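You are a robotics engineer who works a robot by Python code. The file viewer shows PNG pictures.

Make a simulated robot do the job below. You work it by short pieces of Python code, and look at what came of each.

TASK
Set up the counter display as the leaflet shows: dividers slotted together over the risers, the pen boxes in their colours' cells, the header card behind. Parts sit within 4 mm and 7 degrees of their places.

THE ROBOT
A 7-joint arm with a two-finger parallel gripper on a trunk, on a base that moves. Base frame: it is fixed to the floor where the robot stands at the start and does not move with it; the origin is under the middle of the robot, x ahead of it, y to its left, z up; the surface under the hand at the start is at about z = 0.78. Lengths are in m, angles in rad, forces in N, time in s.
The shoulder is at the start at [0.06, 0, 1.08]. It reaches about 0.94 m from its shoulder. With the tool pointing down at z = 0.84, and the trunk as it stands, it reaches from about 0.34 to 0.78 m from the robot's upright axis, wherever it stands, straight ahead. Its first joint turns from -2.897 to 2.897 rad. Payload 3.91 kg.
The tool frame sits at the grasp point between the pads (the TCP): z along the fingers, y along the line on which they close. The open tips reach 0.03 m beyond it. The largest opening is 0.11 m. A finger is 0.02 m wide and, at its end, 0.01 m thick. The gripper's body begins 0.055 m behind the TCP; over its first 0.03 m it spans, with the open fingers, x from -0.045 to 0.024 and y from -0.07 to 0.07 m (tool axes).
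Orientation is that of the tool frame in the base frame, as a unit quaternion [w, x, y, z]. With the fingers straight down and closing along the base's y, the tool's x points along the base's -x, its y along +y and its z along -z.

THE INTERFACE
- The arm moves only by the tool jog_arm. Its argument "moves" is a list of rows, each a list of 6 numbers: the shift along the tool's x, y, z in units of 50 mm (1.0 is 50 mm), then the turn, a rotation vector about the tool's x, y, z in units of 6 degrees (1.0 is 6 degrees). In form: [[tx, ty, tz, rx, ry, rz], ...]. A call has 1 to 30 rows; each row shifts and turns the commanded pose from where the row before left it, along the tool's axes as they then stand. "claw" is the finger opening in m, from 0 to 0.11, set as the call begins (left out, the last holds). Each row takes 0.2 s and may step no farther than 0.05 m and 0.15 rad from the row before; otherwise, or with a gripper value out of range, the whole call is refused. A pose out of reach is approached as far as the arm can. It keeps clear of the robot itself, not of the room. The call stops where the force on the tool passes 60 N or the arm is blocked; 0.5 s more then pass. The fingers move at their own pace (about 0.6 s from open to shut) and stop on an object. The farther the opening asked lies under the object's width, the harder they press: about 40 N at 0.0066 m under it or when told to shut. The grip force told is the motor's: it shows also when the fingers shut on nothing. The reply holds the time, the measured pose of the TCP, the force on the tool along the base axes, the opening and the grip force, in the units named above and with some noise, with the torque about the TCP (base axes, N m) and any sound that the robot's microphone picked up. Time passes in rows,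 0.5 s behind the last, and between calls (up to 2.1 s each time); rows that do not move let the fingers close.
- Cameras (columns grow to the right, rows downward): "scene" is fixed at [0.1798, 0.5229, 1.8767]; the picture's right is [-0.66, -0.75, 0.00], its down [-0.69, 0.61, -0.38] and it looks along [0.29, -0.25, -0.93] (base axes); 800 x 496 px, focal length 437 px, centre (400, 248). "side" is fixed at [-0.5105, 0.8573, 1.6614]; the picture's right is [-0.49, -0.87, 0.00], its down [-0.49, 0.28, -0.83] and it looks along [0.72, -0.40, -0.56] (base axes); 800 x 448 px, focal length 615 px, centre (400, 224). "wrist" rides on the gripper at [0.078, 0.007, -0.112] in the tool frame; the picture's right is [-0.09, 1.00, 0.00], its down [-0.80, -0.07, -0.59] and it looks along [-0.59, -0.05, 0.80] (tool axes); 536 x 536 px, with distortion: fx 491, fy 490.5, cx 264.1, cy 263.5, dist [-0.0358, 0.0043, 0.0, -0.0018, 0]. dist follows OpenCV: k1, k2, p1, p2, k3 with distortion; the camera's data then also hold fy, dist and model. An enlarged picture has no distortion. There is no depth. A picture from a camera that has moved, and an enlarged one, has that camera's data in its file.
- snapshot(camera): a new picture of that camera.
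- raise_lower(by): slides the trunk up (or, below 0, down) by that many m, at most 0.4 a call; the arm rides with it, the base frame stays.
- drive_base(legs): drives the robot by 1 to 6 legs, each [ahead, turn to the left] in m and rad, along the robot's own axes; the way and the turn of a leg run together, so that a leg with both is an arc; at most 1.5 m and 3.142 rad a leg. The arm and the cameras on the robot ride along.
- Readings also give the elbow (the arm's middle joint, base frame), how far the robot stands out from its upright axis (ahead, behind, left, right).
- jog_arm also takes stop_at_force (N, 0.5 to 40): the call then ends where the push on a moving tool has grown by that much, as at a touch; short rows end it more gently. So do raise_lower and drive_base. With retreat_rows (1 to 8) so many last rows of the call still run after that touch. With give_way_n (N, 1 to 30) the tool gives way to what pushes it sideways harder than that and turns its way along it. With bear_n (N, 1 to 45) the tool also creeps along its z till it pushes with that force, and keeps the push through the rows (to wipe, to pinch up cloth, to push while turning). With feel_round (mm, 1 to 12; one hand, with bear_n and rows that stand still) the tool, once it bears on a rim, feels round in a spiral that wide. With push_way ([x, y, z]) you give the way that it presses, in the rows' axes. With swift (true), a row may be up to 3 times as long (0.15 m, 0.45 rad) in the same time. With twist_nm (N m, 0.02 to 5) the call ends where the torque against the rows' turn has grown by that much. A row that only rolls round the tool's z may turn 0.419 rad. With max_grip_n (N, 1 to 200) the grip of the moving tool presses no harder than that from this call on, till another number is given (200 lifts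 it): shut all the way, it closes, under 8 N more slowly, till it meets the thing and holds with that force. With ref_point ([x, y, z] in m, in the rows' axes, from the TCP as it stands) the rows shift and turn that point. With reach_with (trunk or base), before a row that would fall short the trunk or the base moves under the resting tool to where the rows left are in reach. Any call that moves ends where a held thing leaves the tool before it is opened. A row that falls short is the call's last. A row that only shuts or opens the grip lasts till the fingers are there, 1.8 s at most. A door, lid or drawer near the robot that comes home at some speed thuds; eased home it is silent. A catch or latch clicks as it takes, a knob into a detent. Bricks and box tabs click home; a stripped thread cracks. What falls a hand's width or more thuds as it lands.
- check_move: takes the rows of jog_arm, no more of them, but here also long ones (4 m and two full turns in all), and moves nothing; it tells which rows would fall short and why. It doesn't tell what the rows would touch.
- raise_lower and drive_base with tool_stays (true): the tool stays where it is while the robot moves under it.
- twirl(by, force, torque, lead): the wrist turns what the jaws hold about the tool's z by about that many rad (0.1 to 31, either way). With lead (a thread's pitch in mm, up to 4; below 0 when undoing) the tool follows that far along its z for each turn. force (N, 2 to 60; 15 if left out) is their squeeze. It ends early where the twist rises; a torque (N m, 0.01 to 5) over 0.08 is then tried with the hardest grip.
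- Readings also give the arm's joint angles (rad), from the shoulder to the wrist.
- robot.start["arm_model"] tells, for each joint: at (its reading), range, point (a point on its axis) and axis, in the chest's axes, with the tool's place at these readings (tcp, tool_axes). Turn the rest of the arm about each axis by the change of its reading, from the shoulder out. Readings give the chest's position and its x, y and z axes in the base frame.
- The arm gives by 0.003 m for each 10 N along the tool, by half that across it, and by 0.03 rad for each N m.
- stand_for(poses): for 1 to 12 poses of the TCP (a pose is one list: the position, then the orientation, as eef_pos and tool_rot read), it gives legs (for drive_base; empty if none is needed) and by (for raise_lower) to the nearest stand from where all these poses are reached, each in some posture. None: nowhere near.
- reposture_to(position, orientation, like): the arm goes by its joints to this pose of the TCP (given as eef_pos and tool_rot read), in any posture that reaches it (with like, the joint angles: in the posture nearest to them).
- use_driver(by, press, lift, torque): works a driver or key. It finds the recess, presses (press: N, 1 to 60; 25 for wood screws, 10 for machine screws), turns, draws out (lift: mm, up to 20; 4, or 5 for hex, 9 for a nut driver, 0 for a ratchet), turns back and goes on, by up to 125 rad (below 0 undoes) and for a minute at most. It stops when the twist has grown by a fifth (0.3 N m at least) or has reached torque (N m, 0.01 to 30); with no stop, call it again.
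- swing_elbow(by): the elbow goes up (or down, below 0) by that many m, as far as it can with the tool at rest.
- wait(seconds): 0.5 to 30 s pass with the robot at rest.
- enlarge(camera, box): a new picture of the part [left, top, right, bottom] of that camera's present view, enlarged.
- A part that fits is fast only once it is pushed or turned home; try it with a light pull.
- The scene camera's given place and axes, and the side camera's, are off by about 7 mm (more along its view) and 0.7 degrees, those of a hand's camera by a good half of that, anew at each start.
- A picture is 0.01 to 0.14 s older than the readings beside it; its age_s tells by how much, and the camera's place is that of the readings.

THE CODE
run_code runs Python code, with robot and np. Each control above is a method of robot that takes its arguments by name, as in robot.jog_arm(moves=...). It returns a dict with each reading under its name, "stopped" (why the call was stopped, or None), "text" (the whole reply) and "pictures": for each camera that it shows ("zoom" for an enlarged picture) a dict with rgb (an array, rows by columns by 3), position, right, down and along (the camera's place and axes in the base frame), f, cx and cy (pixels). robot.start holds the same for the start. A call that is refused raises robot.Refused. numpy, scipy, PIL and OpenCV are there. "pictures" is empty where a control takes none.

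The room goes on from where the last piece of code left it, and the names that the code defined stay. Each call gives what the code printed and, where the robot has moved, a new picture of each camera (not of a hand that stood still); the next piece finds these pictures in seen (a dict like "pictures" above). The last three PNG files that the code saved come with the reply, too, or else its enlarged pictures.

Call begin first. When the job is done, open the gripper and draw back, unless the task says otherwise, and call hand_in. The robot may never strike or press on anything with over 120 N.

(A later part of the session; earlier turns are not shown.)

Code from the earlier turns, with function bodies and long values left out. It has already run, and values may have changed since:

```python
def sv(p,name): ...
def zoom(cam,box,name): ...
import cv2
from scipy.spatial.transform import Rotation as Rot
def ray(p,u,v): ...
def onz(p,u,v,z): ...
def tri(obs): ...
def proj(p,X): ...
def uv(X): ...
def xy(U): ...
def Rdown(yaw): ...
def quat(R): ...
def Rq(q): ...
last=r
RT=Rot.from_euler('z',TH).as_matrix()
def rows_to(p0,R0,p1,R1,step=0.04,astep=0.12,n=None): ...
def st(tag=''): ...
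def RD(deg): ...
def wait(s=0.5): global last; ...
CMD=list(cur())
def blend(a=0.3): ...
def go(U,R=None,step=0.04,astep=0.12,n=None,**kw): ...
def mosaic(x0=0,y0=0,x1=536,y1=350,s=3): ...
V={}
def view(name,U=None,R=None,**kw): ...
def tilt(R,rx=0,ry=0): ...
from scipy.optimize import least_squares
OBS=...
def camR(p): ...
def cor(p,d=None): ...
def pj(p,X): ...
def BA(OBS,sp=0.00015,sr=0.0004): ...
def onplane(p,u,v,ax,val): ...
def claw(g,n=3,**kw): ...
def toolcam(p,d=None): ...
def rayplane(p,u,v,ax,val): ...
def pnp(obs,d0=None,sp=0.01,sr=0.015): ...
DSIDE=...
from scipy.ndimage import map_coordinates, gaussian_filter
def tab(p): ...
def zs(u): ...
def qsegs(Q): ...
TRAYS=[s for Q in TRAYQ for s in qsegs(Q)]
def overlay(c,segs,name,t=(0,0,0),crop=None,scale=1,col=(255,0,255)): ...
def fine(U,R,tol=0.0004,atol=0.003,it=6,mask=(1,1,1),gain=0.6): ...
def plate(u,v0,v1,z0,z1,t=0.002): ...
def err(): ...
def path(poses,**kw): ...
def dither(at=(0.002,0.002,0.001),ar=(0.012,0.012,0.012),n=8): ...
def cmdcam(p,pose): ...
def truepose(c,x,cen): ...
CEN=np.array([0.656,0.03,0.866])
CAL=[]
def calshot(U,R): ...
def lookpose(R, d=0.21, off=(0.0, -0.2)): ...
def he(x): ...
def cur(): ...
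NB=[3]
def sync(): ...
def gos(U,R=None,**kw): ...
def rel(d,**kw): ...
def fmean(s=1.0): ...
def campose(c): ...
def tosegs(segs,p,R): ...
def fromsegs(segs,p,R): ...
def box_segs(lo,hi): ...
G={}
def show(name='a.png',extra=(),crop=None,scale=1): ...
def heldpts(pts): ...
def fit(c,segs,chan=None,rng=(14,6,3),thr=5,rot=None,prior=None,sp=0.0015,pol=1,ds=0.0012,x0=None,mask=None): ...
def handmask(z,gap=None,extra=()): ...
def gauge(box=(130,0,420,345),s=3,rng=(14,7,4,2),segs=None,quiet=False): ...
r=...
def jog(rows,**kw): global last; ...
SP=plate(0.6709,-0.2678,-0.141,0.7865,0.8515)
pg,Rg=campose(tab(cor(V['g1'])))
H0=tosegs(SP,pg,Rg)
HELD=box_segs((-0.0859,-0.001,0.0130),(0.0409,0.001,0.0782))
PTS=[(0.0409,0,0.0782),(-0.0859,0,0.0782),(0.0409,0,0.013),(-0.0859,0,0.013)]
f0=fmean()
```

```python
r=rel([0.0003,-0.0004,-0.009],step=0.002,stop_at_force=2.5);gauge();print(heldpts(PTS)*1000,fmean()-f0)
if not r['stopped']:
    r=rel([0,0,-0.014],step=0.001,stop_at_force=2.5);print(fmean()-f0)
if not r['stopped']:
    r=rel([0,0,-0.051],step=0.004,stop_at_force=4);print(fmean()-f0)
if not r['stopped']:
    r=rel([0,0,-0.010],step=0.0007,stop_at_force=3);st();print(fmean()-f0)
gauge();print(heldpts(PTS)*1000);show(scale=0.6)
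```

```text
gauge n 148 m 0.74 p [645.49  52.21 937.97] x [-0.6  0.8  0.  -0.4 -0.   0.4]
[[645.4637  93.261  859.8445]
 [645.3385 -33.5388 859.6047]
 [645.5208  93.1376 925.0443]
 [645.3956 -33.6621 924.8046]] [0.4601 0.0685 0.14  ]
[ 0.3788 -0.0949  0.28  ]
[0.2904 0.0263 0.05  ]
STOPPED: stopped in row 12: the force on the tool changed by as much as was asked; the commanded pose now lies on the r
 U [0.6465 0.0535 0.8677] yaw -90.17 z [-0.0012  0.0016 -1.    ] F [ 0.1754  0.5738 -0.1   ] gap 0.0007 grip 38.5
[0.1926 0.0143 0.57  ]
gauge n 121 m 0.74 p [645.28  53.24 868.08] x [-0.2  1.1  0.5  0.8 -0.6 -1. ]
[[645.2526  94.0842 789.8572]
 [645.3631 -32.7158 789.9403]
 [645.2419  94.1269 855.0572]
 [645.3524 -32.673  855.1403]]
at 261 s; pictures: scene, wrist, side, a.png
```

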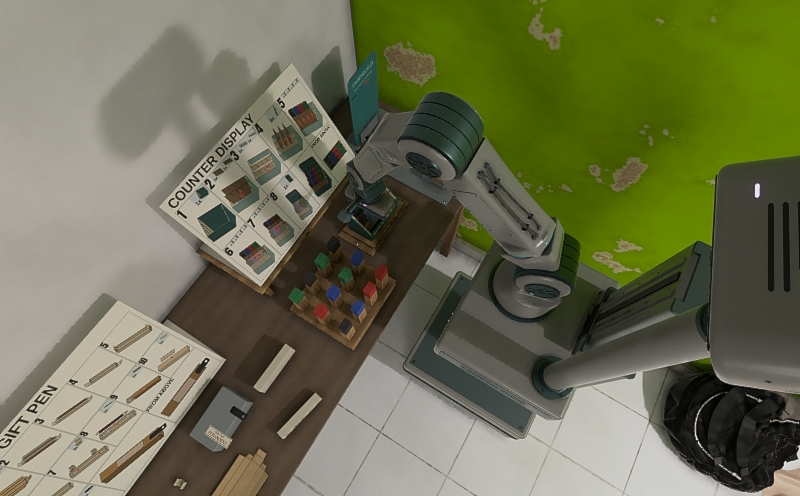

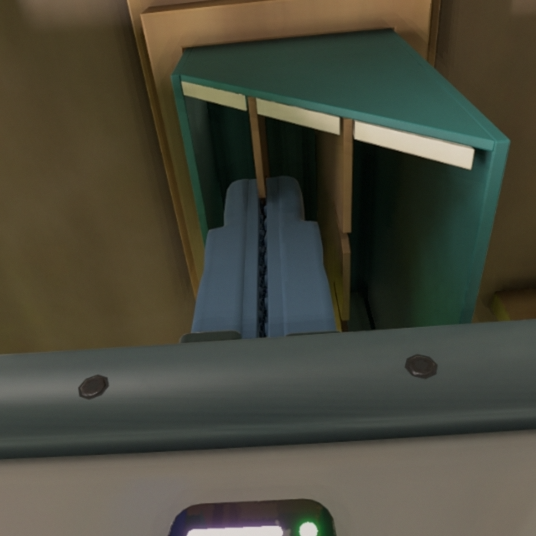

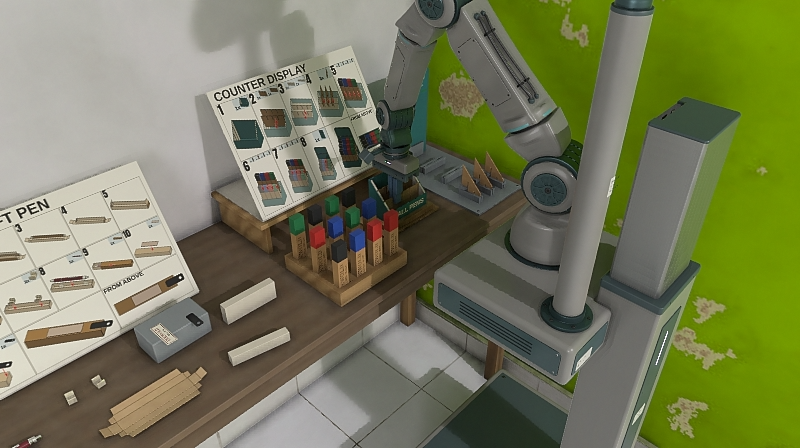

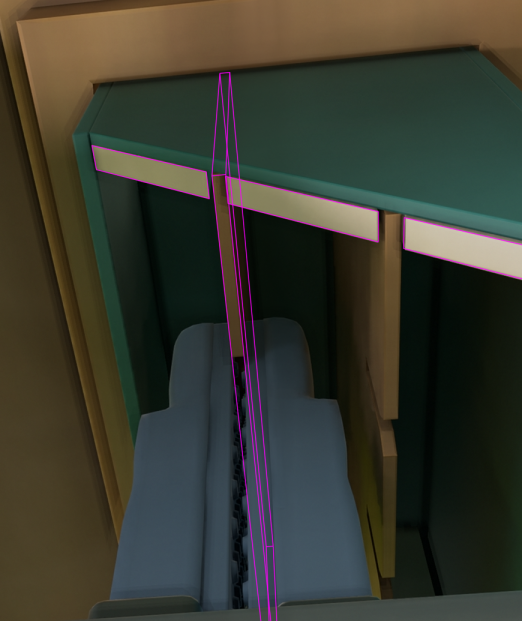

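```python
rel([-0.0012,-0.0003,0.001]);gauge();print(heldpts(PTS)*1000,fmean()-f0)
claw(0.006,4);st()
rel([0,0,0.05],step=0.008,stop_at_force=4);sync()
gos((0.658,0.054,0.972),RD(-90),claw=0.09);HELD=[]
gauge(box=(130,0,420,345));show()
def tcam():
    c=toolcam(G['z']);q=dict(c);q['position']=G['R']@c['position']+G['p']
    for k in ('right','down','along'): q[k]=G['R']@c[k]
    return q
```

```text
gauge n 119 m 0.75 p [644.44  52.19 868.15] x [-1.  -0.4  0.6  0.3 -0.4 -0.2]
[[644.4873  93.0565 789.9324]
 [644.5223 -33.7435 789.9886]
 [644.4353  93.0854 855.1323]
 [644.4703 -33.7146 855.1886]] [ 0.6458 -0.1452  0.28  ]
 U [0.6435 0.052  0.8685] yaw -90.17 z [ 0.  0. -1.] F [0.388  0.9271 0.1   ] gap 0.0056 grip 0.1
gauge n 300 m 0.75 p [657.81  54.55 973.28] x [-1.   1.1  0.9  0.2 -0.1 -1.1]
at 268 s; pictures: scene, wrist, side, a.png
```

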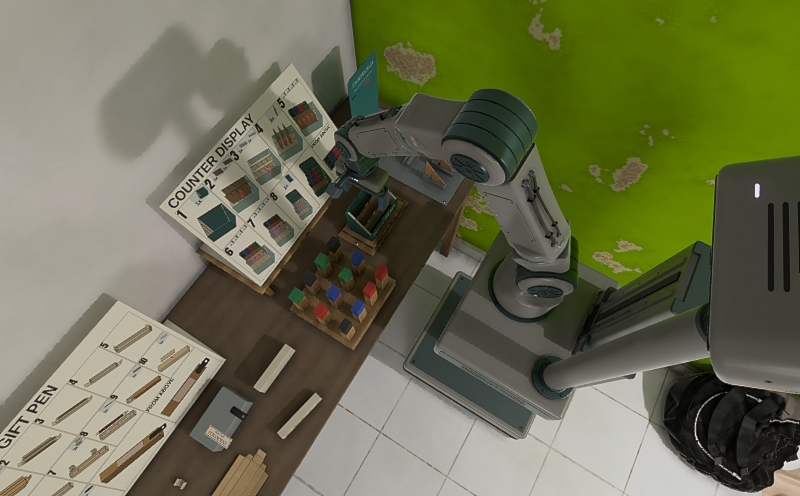

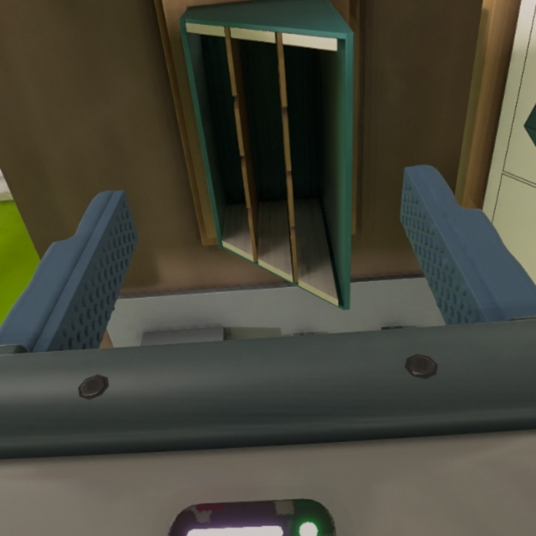

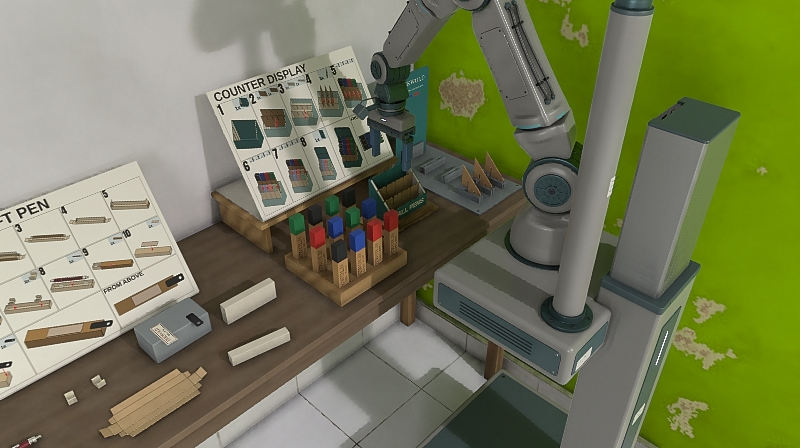

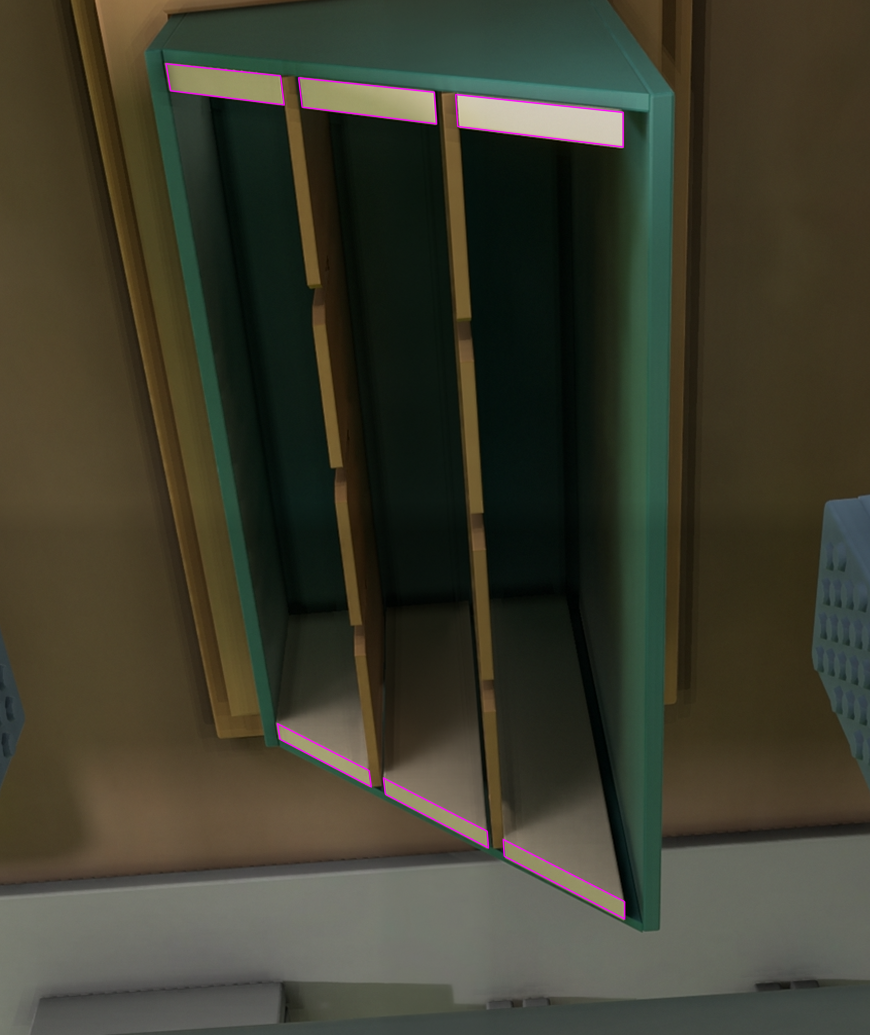

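```python
def samples(segs,ds):
    P=[];D=[];I=[];C=[];K=[]
    for j,sg in enumerate(segs):
        a,b,ins=sg[:3];n=max(3,int(np.linalg.norm(b-a)/(sg[4] if len(sg)>4 else ds)))
        for t in np.linspace(0.15,0.85,n) if n<6 else np.linspace(0.07,0.93,n): P.append(a+(b-a)*t);D.append((b-a)/np.linalg.norm(b-a));I.append(ins);C.append(sg[3] if len(sg)>3 else (1,0,0));K.append(j)
    return [np.array(q) for q in (P,D,I,C,K)]
def edges(c,g,P,D,I,C,R_,thr,mask=None,pol=1):
    H,W=g.shape[:2]
    a=pj(c,P);t=pj(c,P+D*1e-4)-a;t/=np.linalg.norm(t,axis=1)[:,None];n=np.stack([-t[:,1],t[:,0]],1)
    n*=np.sign(np.sum(n*(pj(c,I)-a),1))[:,None]
    s=np.arange(-R_,R_+.01,0.25);S=a[:,None]+n[:,None]*s[None,:,None]
    pr=sum(C[:,ch,None]*map_coordinates(g[...,ch],[S[...,1]+k*t[:,None,1],S[...,0]+k*t[:,None,0]],order=1,mode='nearest') for k in (-1.5,0,1.5) for ch in range(3))/3
    gr=np.gradient(gaussian_filter(pr,(0,2),mode='nearest'),0.25,axis=1);gr=gr*pol if pol else abs(gr)
    k=gr.argmax(1);ok=(gr.max(1)>thr)&(k>0)&(k<len(s)-1)&(a[:,0]>3)&(a[:,0]<W-3)&(a[:,1]>3)&(a[:,1]<H-3)
    if mask is not None: ok&=~mask[a[:,1].astype(int).clip(0,H-1),a[:,0].astype(int).clip(0,W-1)]
    return a+n*s[k][:,None],n,ok
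def fit(c,segs,rng=(14,6,3),thr=4,rot=None,prior=None,sp=0.0015,pol=1,ds=0.0012,x0=None,mask=None):
    g=gaussian_filter(c['rgb'].astype(np.float32),(1,1,0))
    P,D,I,C,K=samples(segs,ds);x=np.zeros(6) if x0 is None else np.array(x0,float)
    if prior is None: prior=[sp]*3+([0.01]*3 if rot is not None else [1e-6]*3)
    prior=np.array(prior);cen=P.mean(0) if rot is None else np.array(rot)
    def T(x,X): return Rot.from_rotvec(x[3:]).apply(X-cen)+cen+x[:3]
    for R_ in rng:
        E,n,ok=edges(c,g,T(x,P),D,T(x,I),C,R_,thr,mask,pol)
        if ok.sum()<5: print('fit: too few');return x,0,99
        rf=lambda x:np.sum((pj(c,T(x,P[ok]))-E[ok])*n[ok],1)
        sc=max(1.2,R_/4)
        for it in range(8):
            r=rf(x);J=np.stack([(rf(x+np.eye(6)[j]*1e-6)-r)/1e-6 for j in range(6)],1)
            w=1/(1+(r/sc)**2)/(2.0*sc)**2
            x=x-np.linalg.solve(J.T@(J*w[:,None])+np.diag(1/prior**2),J.T@(w*r)+x/prior**2)
    r=rf(x);fit.inl=np.bincount(K[ok][abs(r)<1.5],minlength=len(segs))
    return x,int((abs(r)<1.5).sum()),float(np.median(abs(r)))
def tosegs(segs,p,R): return [tuple(R.T@(np.array(q)-p) for q in s[:3])+tuple(s[3:]) for s in segs]
def fromsegs(segs,p,R): return [tuple(R@np.array(q)+p for q in s[:3])+tuple(s[3:]) for s in segs]
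def camat(z,p,R):
    c=toolcam(z);q=dict(c);q['position']=R@c['position']+p
    for k in ('right','down','along'): q[k]=R@c[k]
    return q
def refine_line(seg,cams,R_=(8,3),thr=3,pz=0.001):
    a,b,ins=[np.array(q,float) for q in seg[:3]];d=(b-a)/np.linalg.norm(b-a)
    e1=np.cross(d,[0,0,1.]);e1/=np.linalg.norm(e1);e2=np.cross(e1,d);y=np.zeros(4)
    mk=lambda y:(a+y[0]*e1+y[1]*e2,b+y[2]*e1+y[3]*e2,ins)+tuple(seg[3:])
    gs=[gaussian_filter(c['rgb'].astype(np.float32),(1,1,0)) for c in cams]
    for R1 in R_:
        P,D,I,C,K=samples([mk(y)],0.002);t=((P-a)@d/np.linalg.norm(b-a))[:,None]
        ob=[edges(c,g,P,D,I,C,R1,thr) for c,g in zip(cams,gs)]
        def res(y):
            q=mk(y);Q=q[0]*(1-t)+q[1]*t
            return np.concatenate([np.sum((pj(c,Q[ok])-E[ok])*n[ok],1) for c,(E,n,ok) in zip(cams,ob) if ok.any()]+[y/np.array([.003,pz,.003,pz])])
        s=least_squares(res,y,x_scale=1e-3,loss='cauchy');y=s.x
    print('line',np.round(mk(y)[0]*1000,2),np.round(mk(y)[1]*1000,2),len(s.fun),np.median(abs(s.fun)).round(2));return mk(y)
A=np.array;TEAL=(-1.5,1,0.5);CARD=(1.5,-0.5,-0.5)
cams=[camat(k['c'],*k['true']) for k in CAL]
BACK=refine_line((A([0.6933,-0.034,0.8986]),A([0.6933,0.094,0.8986]),A([0.690,0.03,0.8986]),TEAL,0.002),cams)
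FRONT=refine_line((A([0.6221,-0.034,0.8340]),A([0.6221,0.094,0.8340]),A([0.625,0.03,0.834]),TEAL,0.002),[cams[i] for i in (0,1,10,12,15)],pz=0.0003)
c=tcam();DIVS=[]
for u0,z0 in ((0.6445,0.8547),(0.6667,0.8767)):
    for sg in (-1,1):
        DIVS.append(refine_line((A([u0+sg*0.001,-0.029,z0]),A([u0+sg*0.001,0.090,z0]),A([u0,0.03,z0]),(1,0,0),0.002),[c],R_=(5,3),pz=1e-5))
gos((0.62,0.2,1.02),RD(-90));gos((0.62,0.45,1.0),RD(-90));gos((0.6387,0.515,0.92),RD(-91.5),claw=0.05);wait(0.8)
V['k2']=mosaic(130,0,420,345);sv(V['k2'],'a.png');st()
```

```text
line [693.4  -34.   898.78] [693.41  94.   898.58] 1028 0.25
line [620.91 -34.   833.97] [620.77  94.   832.97] 324 0.1
line [643.51 -29.   854.7 ] [643.56  90.   854.7 ] 59 0.06
line [645.53 -29.   854.7 ] [645.6  90.  854.7] 61 0.07
line [665.95 -29.   876.7 ] [665.63  90.   876.7 ] 63 0.34
line [668.18 -29.   876.7 ] [668.35  90.   876.7 ] 63 0.09
 U [0.6384 0.5163 0.9203] yaw -91.31 z [ 0.0012 -0.0016 -1.    ] F [-0.5738  0.1754 -0.7   ] gap 0.0503 grip 0.1
at 273 s; pictures: scene, wrist, side, a.png
```

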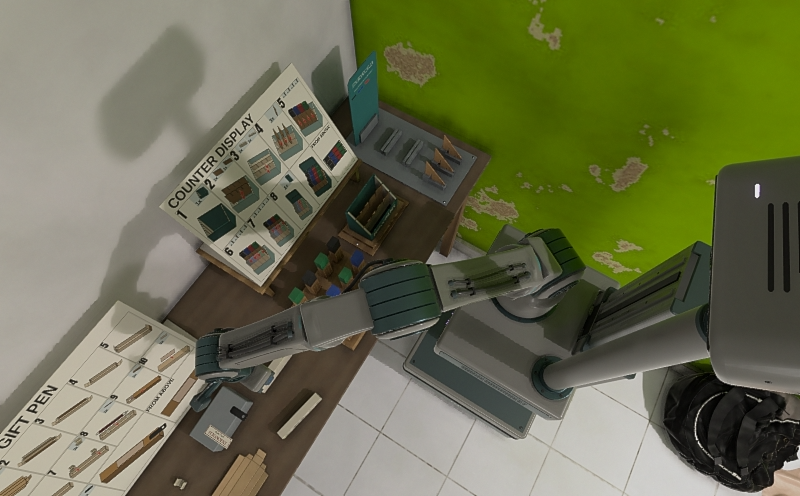

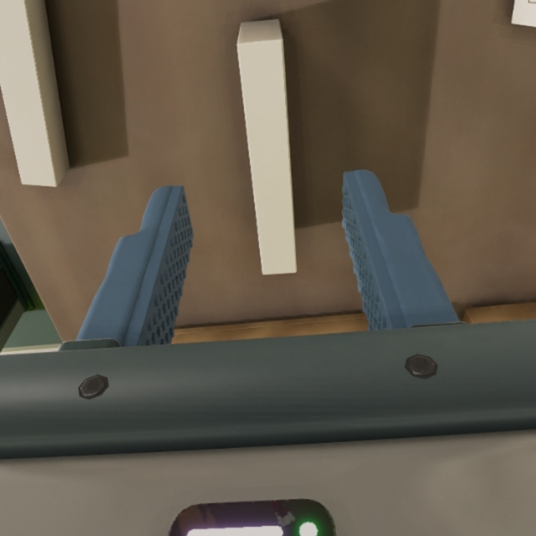

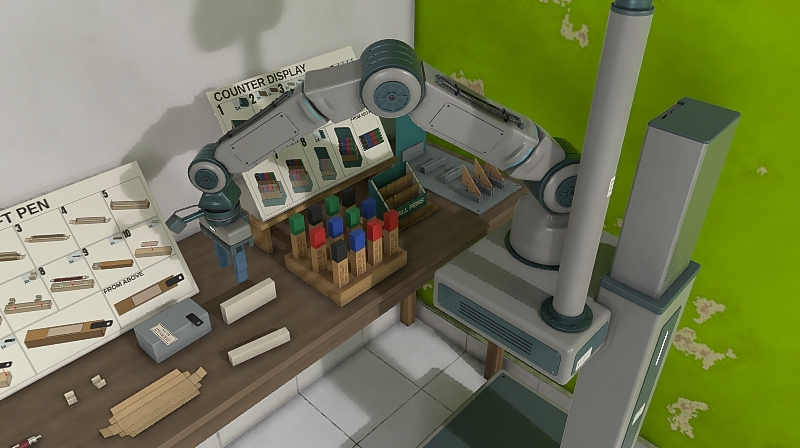

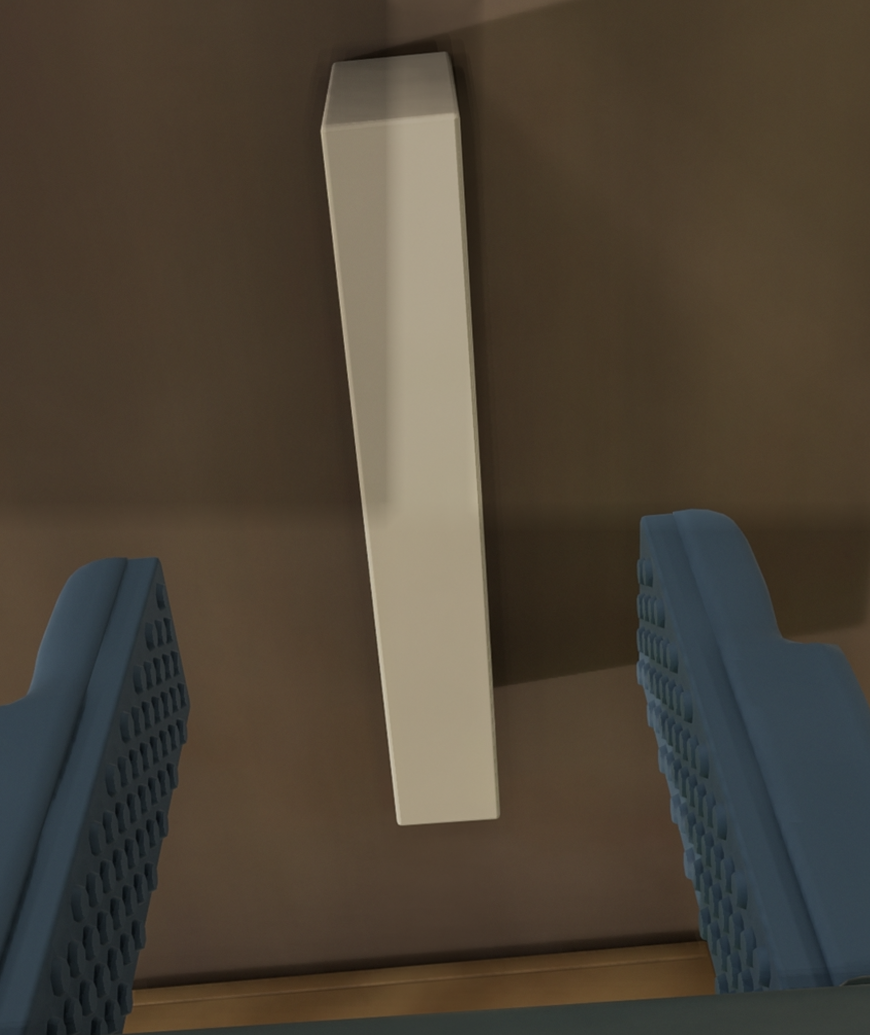

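```python
for n,px in dict(KFL=(321,127),KBL=(458,116),KBR=(499,819),KFR=(397,826),KbL=(332,62)).items():
    X,e=tri([(cor(V['k2']),*px),(cor(V['k0']),*OBS['k0'][n]),(cor(V['k1']),*OBS['k1'][n])]);print(n,uv(X),e,onplane(cor(V['k2']),*px,2,0.824))
Q=np.array([onplane(cor(V['k2']),*px,2,0.8242) for px in [(321,127),(458,116),(499,819),(397,826)]])
def rect(Q):
    a=(Q[0]+Q[1])/2-(Q[2]+Q[3])/2;L=np.linalg.norm(a);a/=L;b=np.array([a[1],-a[0],0])
    return Q.mean(0),np.degrees(np.arctan2(-a[0],a[1])),L,(Q[1]-Q[0])@b,(Q[2]-Q[3])@b
print(rect(Q))
```

```text
KFL [0.6318 0.5526 0.8234] [0.0001 0.0007 0.0006] [0.6319 0.5526 0.824 ]
KBL [0.6497 0.5519 0.8232] [0.0005 0.0007 0.0003] [0.6501 0.5518 0.824 ]
KBR [0.6464 0.434  0.8234] [0.0005 0.001  0.0005] [0.6467 0.434  0.824 ]
KFR [0.628  0.4352 0.8242] [0.0005 0.0007 0.0003] [0.6283 0.4346 0.824 ]
KbL [0.6316 0.5527 0.7807] [0.0002 0.0007 0.0006] [0.6344 0.5602 0.824 ]
(array([0.6392, 0.4933, 0.8242]), np.float64(-1.7028709274033902), np.float64(0.11785094868783771), np.float64(0.018221427261818704), np.float64(0.018400183190628104))
at 273 s; pictures: none, as the robot has not moved
```

```python
RK=RD(-91.7)
gos((0.6391,0.4934,0.89),RK,claw=0.0,step=0.01,max_grip_n=8);gos((0.6391,0.4934,0.862),RK,step=0.007);print(err());f0=fmean();c0=uv(CMD[0])
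r=rel([0,0,-0.014],step=0.0005,stop_at_force=2);st();print(fmean()-f0,uv(CMD[0]),r['text'][:200])
z=mosaic(170,0,360,350);c=tab(cor(z));print(campose(c)[0])
tc=toolcam(z);sv(z,'a.png')
rel([0,0,0.008],step=0.004);claw(0.03,4);st()
```

```text
[-0.85   -0.5018 -0.34   -2.7622 -1.9812 -0.3718]
STOPPED: stopped in row 19: the force on the tool changed by as much as was asked; the commanded pose now lies on the r
 U [0.6376 0.4947 0.8525] yaw -91.72 z [ 0.0023 -0.0033 -1.    ] F [ 0.3082  0.324  -0.1   ] gap 0.0 grip 0.5
[-0.2773  0.0848  0.97  ] [0.6389 0.4933 0.8525] t: 280.9
eef_pos: [0.4637, 0.6591, 0.8529]
tool_rot: [0.002, 0.607, 0.795, 0.0]
ft_force: [0.2, 0.4, -0.1]
ft_torque: [0.04, 0.02, -0.01]
finger_gap: 0.0
gripper_force: 0.5
joint angles: [-0.979, 0.94
[0.6374 0.4938 0.8533]
 U [0.638  0.4931 0.8621] yaw -91.56 z [ 0.0051 -0.0037 -1.    ] F [-0.4861  0.4623 -0.2   ] gap 0.0299 grip 0.0
at 284 s; pictures: scene, wrist, side, a.png
```

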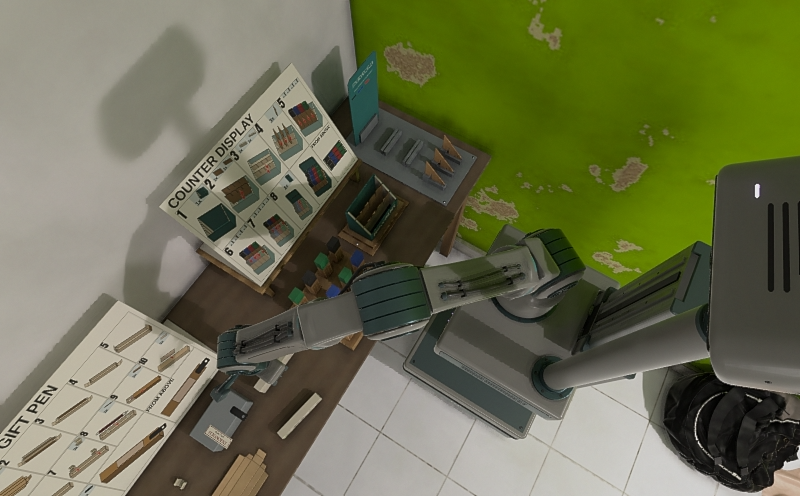

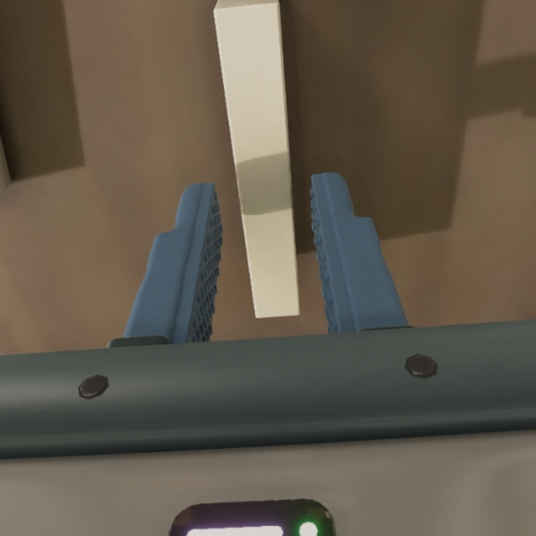

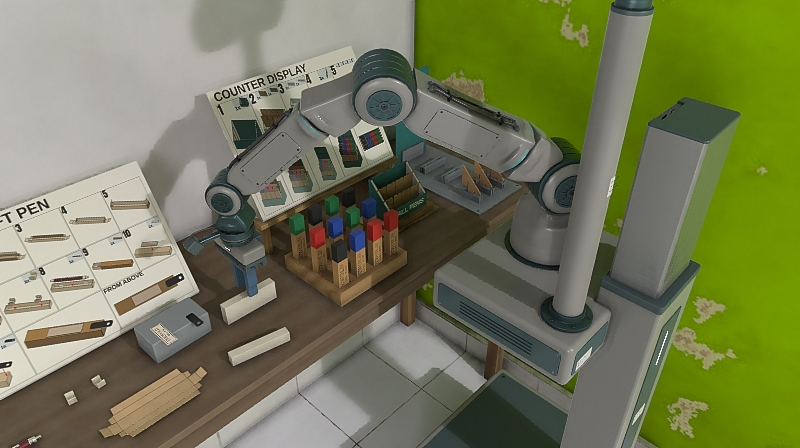

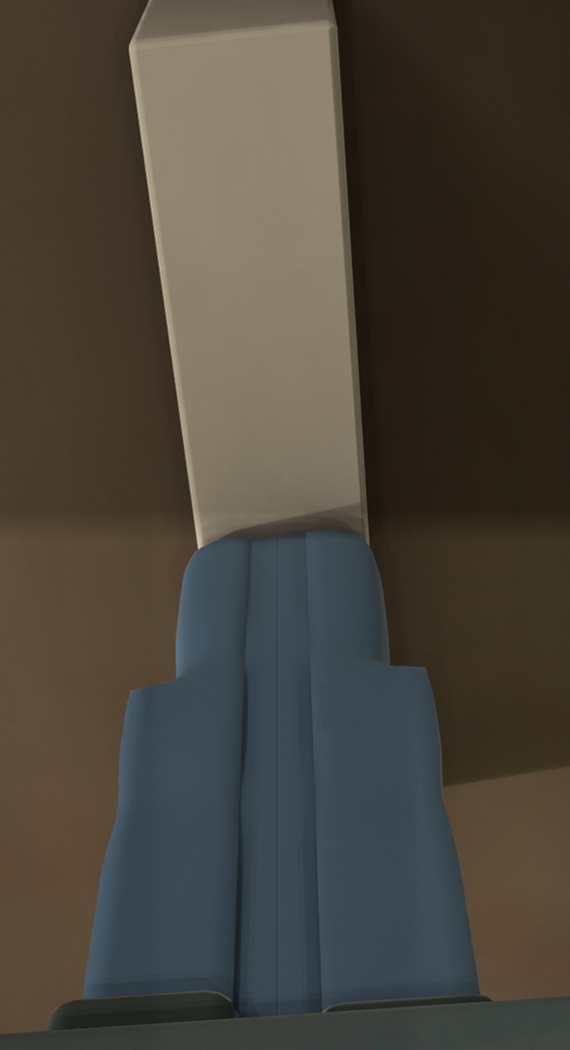

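```python
def topsegs(lo,hi,z):
    Q=np.array([[lo[0],lo[1],z],[hi[0],lo[1],z],[hi[0],hi[1],z],[lo[0],hi[1],z]]);return qsegs(Q)
def riser_in_tool(ztop,L=0.1178,W=0.0182,pz=0.0005,x0=None):
    z=mosaic(190,0,340,345,s=3);tc=toolcam(z);S=topsegs((-L/2,-W/2),(L/2,W/2),ztop)
    S=[S[0],S[2],S[3]+((1,0,0),0.0006),S[1]+((1,0,0),0.0006)]
    x,n,m=fit(tc,S,rng=(20,10,4,2),thr=2.5,rot=(0,0,ztop),prior=[0.002,0.002,pz,0.002,0.002,0.02],mask=handmask(z),x0=x0)
    print('riser',np.round(x*1000,2),n,m,fit.inl)
    Rx=Rot.from_rotvec(x[3:]).as_matrix();cen=A([0,0,ztop])
    overlay(tc,fromsegs(tosegs(S,cen,np.eye(3)),cen+x[:3],Rx),'a.png',scale=0.7);return x
x=riser_in_tool(0.0385)
d=uv(CMD[1]@A([x[0],x[1],0]));print(d)
go(uv(CMD[0])+d+[0,0,-0.006],CMD[1]@Rot.from_rotvec([0,0,x[5]]).as_matrix(),step=0.002)
go((*uv(CMD[0])[:2],0.8470),step=0.002,stop_at_force=3);wait(0.6);st()
x=riser_in_tool(0.024)
```

```text
riser [ 0.09 -0.07 -0.4   0.32  3.03 -0.06] 251 1.09275763108675 [98 98 30 25]
[-0.0001  0.0001 -0.    ]
 U [0.6392 0.4937 0.8492] yaw -91.56 z [ 0.0051 -0.0037 -1.    ] F [0.6615 0.1115 0.4   ] gap 0.0299 grip 0.0
riser [-0.11  0.07 -0.85  0.12  0.34 -0.34] 208 0.23847313767559564 [85 93  0 30]
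at 287 s; pictures: scene, wrist, side, a.png
```

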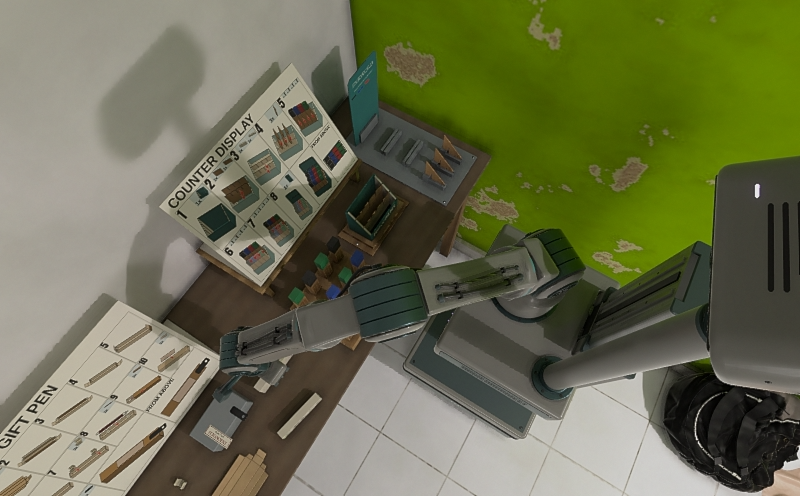

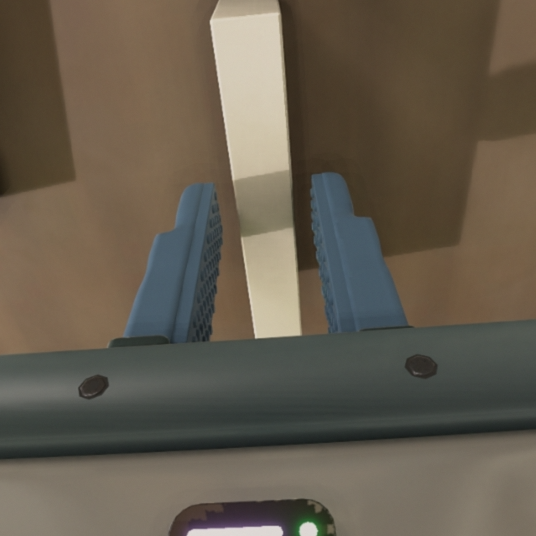

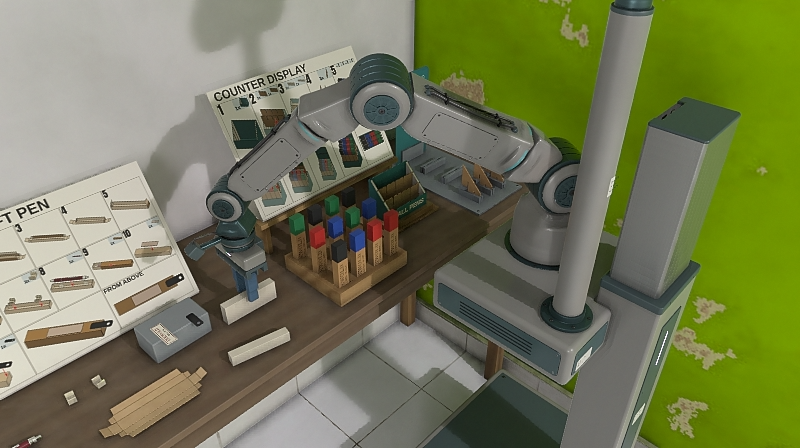

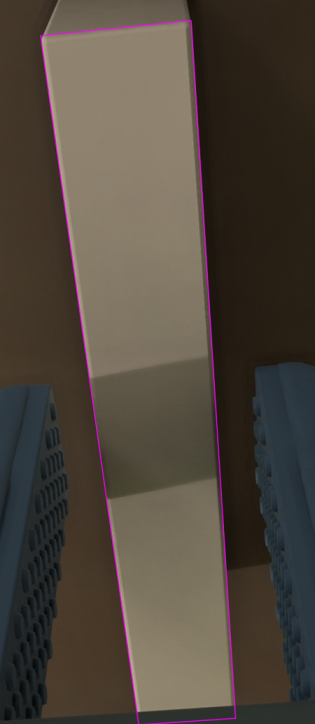

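```python
f0=fmean(2)
claw(0.0,9,max_grip_n=10);st();print(fmean()-f0)
rel([0,0,0.01],step=0.002);print(fmean(2)-f0);st()
x=riser_in_tool(0.0238)
rel([0,0,0.04],step=0.01);wait(2);x=riser_in_tool(0.0238);st()
zoom('side',[205,250,295,330],'b.png');
```

```text
U [0.6388 0.4927 0.8492] yaw -91.63 z [-0.0028  0.0005 -1.    ] F [-0.6907 -0.2071 -0.3   ] gap 0.0183 grip 10.1
[-0.0244  0.0911  0.03  ]
[-0.0398  0.0749 -0.38  ]
 U [0.6373 0.4934 0.8575] yaw -91.63 z [-0.0028  0.0005 -1.    ] F [ 0.5525 -0.5872 -0.7   ] gap 0.0183 grip 9.9
riser [ 0.7   0.07 -1.23  0.14  0.27  0.66] 153 0.4440878909257732 [68 55  0 30]
riser [ 0.48 -0.26  0.24 -0.07 -0.66 -6.54] 126 0.8393360402541011 [35 62  0 29]
 U [0.639  0.4925 0.8972] yaw -91.63 z [-0.0028  0.0005 -1.    ] F [ 0.2284 -0.279   0.3   ] gap 0.0183 grip 10.1
at 299 s; pictures: scene, wrist, side, a.png, b.png
```

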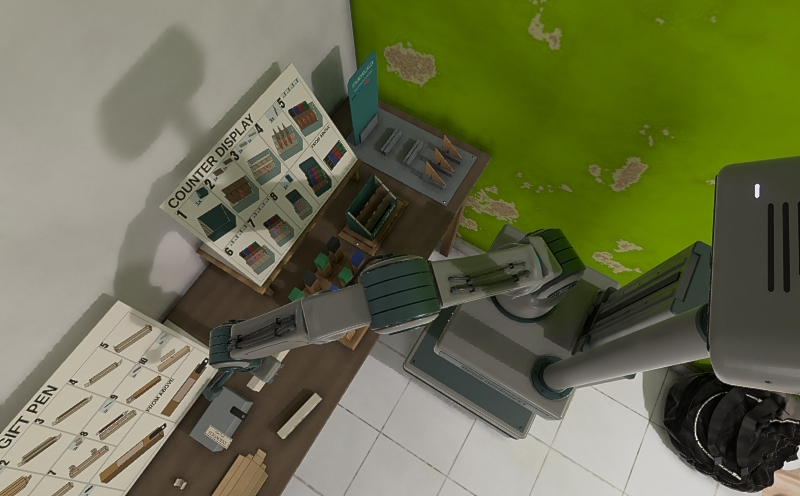

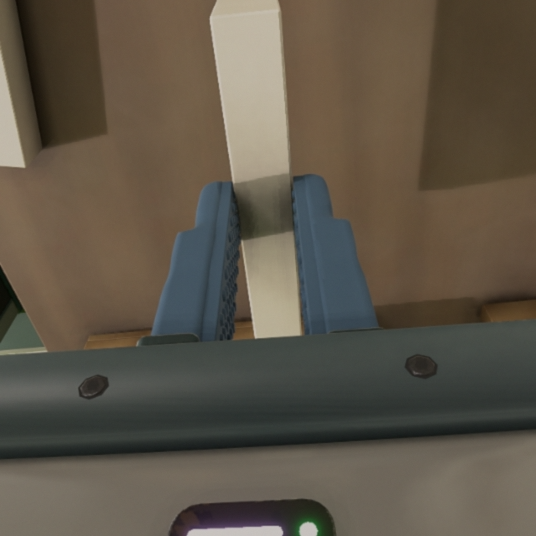

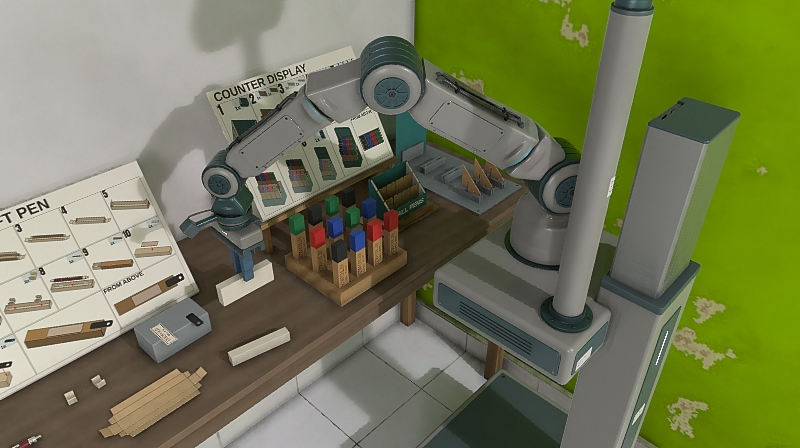

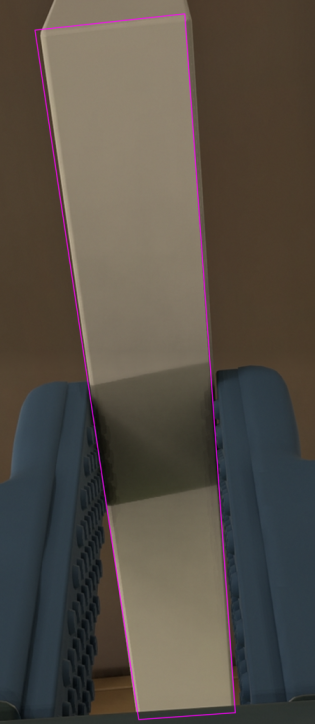

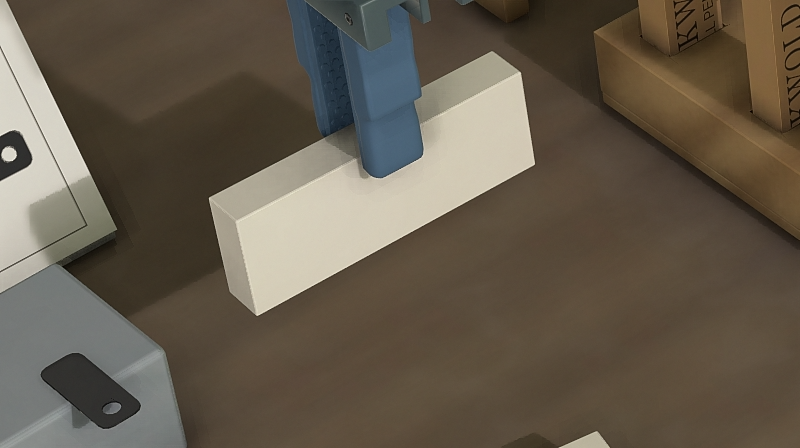

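```python
Z=robot.enlarge(camera='side',box=[205,250,295,330])['pictures']['zoom'];Zc=tab(cor(Z,DSIDE));p,R=cur();p=uv(p);R=RT.T@R
for px in [(236,221),(521,72),(535,164),(257,316)]:
    o,d=ray(Zc,*px);o=R.T@(o-p);d=R.T@d;print(px,o+d*(-0.0092-o[1])/d[1])
HELD=box_segs((-0.0583,-0.0092,0.0232),(0.0595,0.0092,0.0662));PTS=[(0.0595,-0.0092,0.0662),(-0.0583,-0.0092,0.0662),(0.0595,0.0092,0.0662),(-0.0583,0.0092,0.0662)]
TRAY2=TRAYS+[BACK]+DIVS[:2]
gos((0.639,0.4934,1.02),RD(-90),step=0.015);gos((0.66,0.05,1.02),RD(-90),step=0.02);gos((0.6778,0.0297,1.0),RD(-90),step=0.01)
gos((0.6778,0.0297,0.978),RD(-90),step=0.004);f0=fmean()
gauge(box=(60,0,420,345),segs=TRAY2);print(heldpts(PTS)*1000,fit.inl);show(extra=[BACK]+DIVS)
```

```text
(236, 221) [ 0.0593 -0.0092  0.0218]
(521, 72) [-0.0585 -0.0092  0.0225]
(535, 164) [-0.0587 -0.0092  0.0661]
(257, 316) [ 0.0592 -0.0092  0.0658]
gauge n 145 m 0.22 p [679.01  29.69 979.48] x [-0.1  0.1  0.9 -0.   0.9 -0.7]
[[669.5625  89.1323 913.2715]
 [670.2831 -28.6655 913.2664]
 [687.9621  89.2448 913.3031]
 [688.6828 -28.553  913.298 ]] [ 9  0 11  3  0  0  0  0  0  0  0  0  0  0  0  0  0  0  0  0  0  0  0  0 38 42 42]
at 311 s; pictures: scene, wrist, side, a.png
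```

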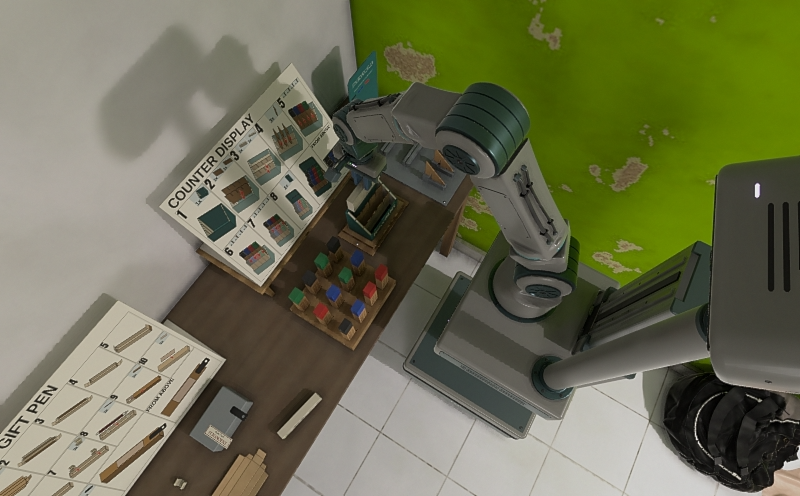

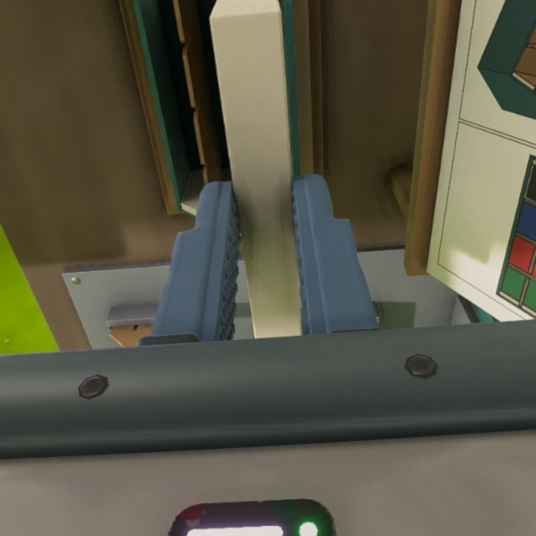

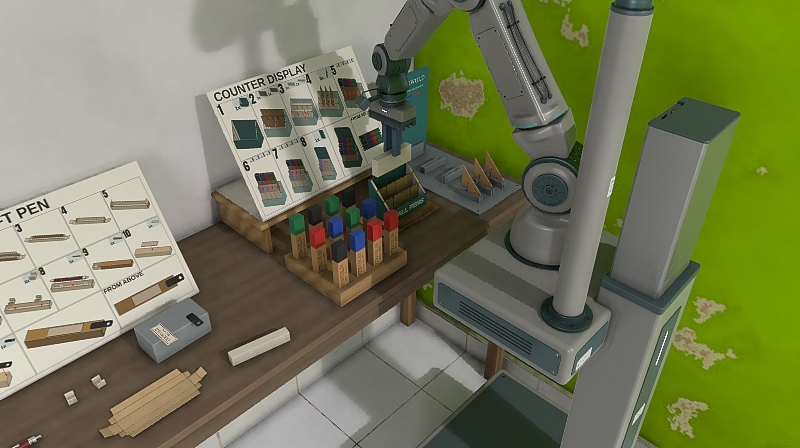

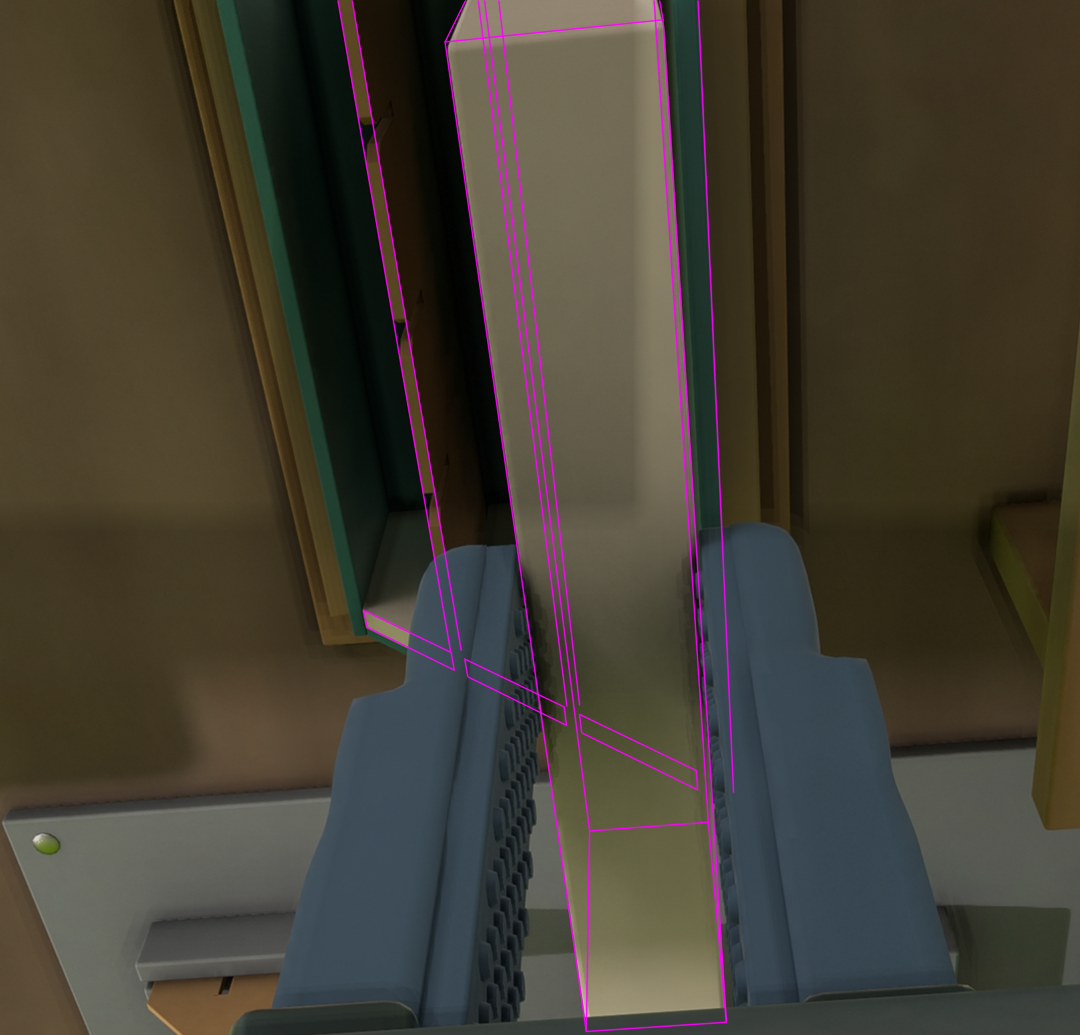

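```python
def servo(p,R,g=0.8,gr=0.7,**kw):
    "p,R: wanted tool pose in the tray frame; uses the last gauge"
    dp=np.array(p)-G['p'];dp[:2]*=g;dr=Rot.from_matrix(R@G['R'].T).as_rotvec()*gr
    print('  servo',np.round(dp*1000,2),np.round(dr*1000,1))
    return go(uv(CMD[0])+dp,Rot.from_rotvec(RT@dr).as_matrix()@CMD[1],**kw)
RM=RT.T@RD(-90)
gb=dict(box=(60,0,420,345),segs=TRAY2)
servo((0.6783,0.02965,0.968),RM,step=0.003,stop_at_force=2.5);gauge(**gb);print(heldpts(PTS)*1000)
r=servo((0.6783,0.02965,0.950),RM,step=0.0015,stop_at_force=2.5);gauge(**gb);print(heldpts(PTS)*1000,fmean()-f0)
if not r['stopped']:
    r=servo((0.6782,0.02965,0.936),RM,step=0.001,stop_at_force=2.5);gauge(**gb);print(heldpts(PTS)*1000,fmean()-f0)
show(extra=[BACK]+DIVS,scale=0.7);zoom('side',[355,130,445,225],'b.png');
```

```text
servo [ -0.57  -0.03 -11.48] [-0.   1.2 -4.3]
gauge n 134 m 0.24 p [678.05  29.2  968.03] x [-0.5  0.9 -0.5  0.1 -0.1 -1.1]
[[669.1514  88.8195 901.8969]
 [668.7548 -28.9797 901.7334]
 [687.5512  88.7576 901.9254]
 [687.1546 -29.0417 901.762 ]]
  servo [  0.2    0.36 -18.03] [-1.   1.1  2.4]
gauge n 116 m 0.02 p [678.38  29.38 949.54] x [-0.7 -0.3  0.2 -0.1 -0.1 -0. ]
[[669.4524  89.0309 883.4366]
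 [669.1589 -28.7685 883.2011]
 [687.8523  88.9849 883.4723]
 [687.5588 -28.8145 883.2368]] [ 0.0547 -0.1631  0.3   ]
  servo [ -0.14   0.22 -13.54] [-1.4  1.4  1.7]
gauge n 112 m 0.03 p [677.55  29.62 935.23] x [-0.4  0.7 -0.3  0.2  0.2 -0.1]
[[668.572   89.2856 869.1572]
 [668.2464 -28.5136 868.8984]
 [686.9719  89.2348 869.1722]
 [686.6463 -28.5645 868.9134]] [0.0778 0.0494 0.07  ]
at 322 s; pictures: scene, wrist, side, a.png, b.png
```

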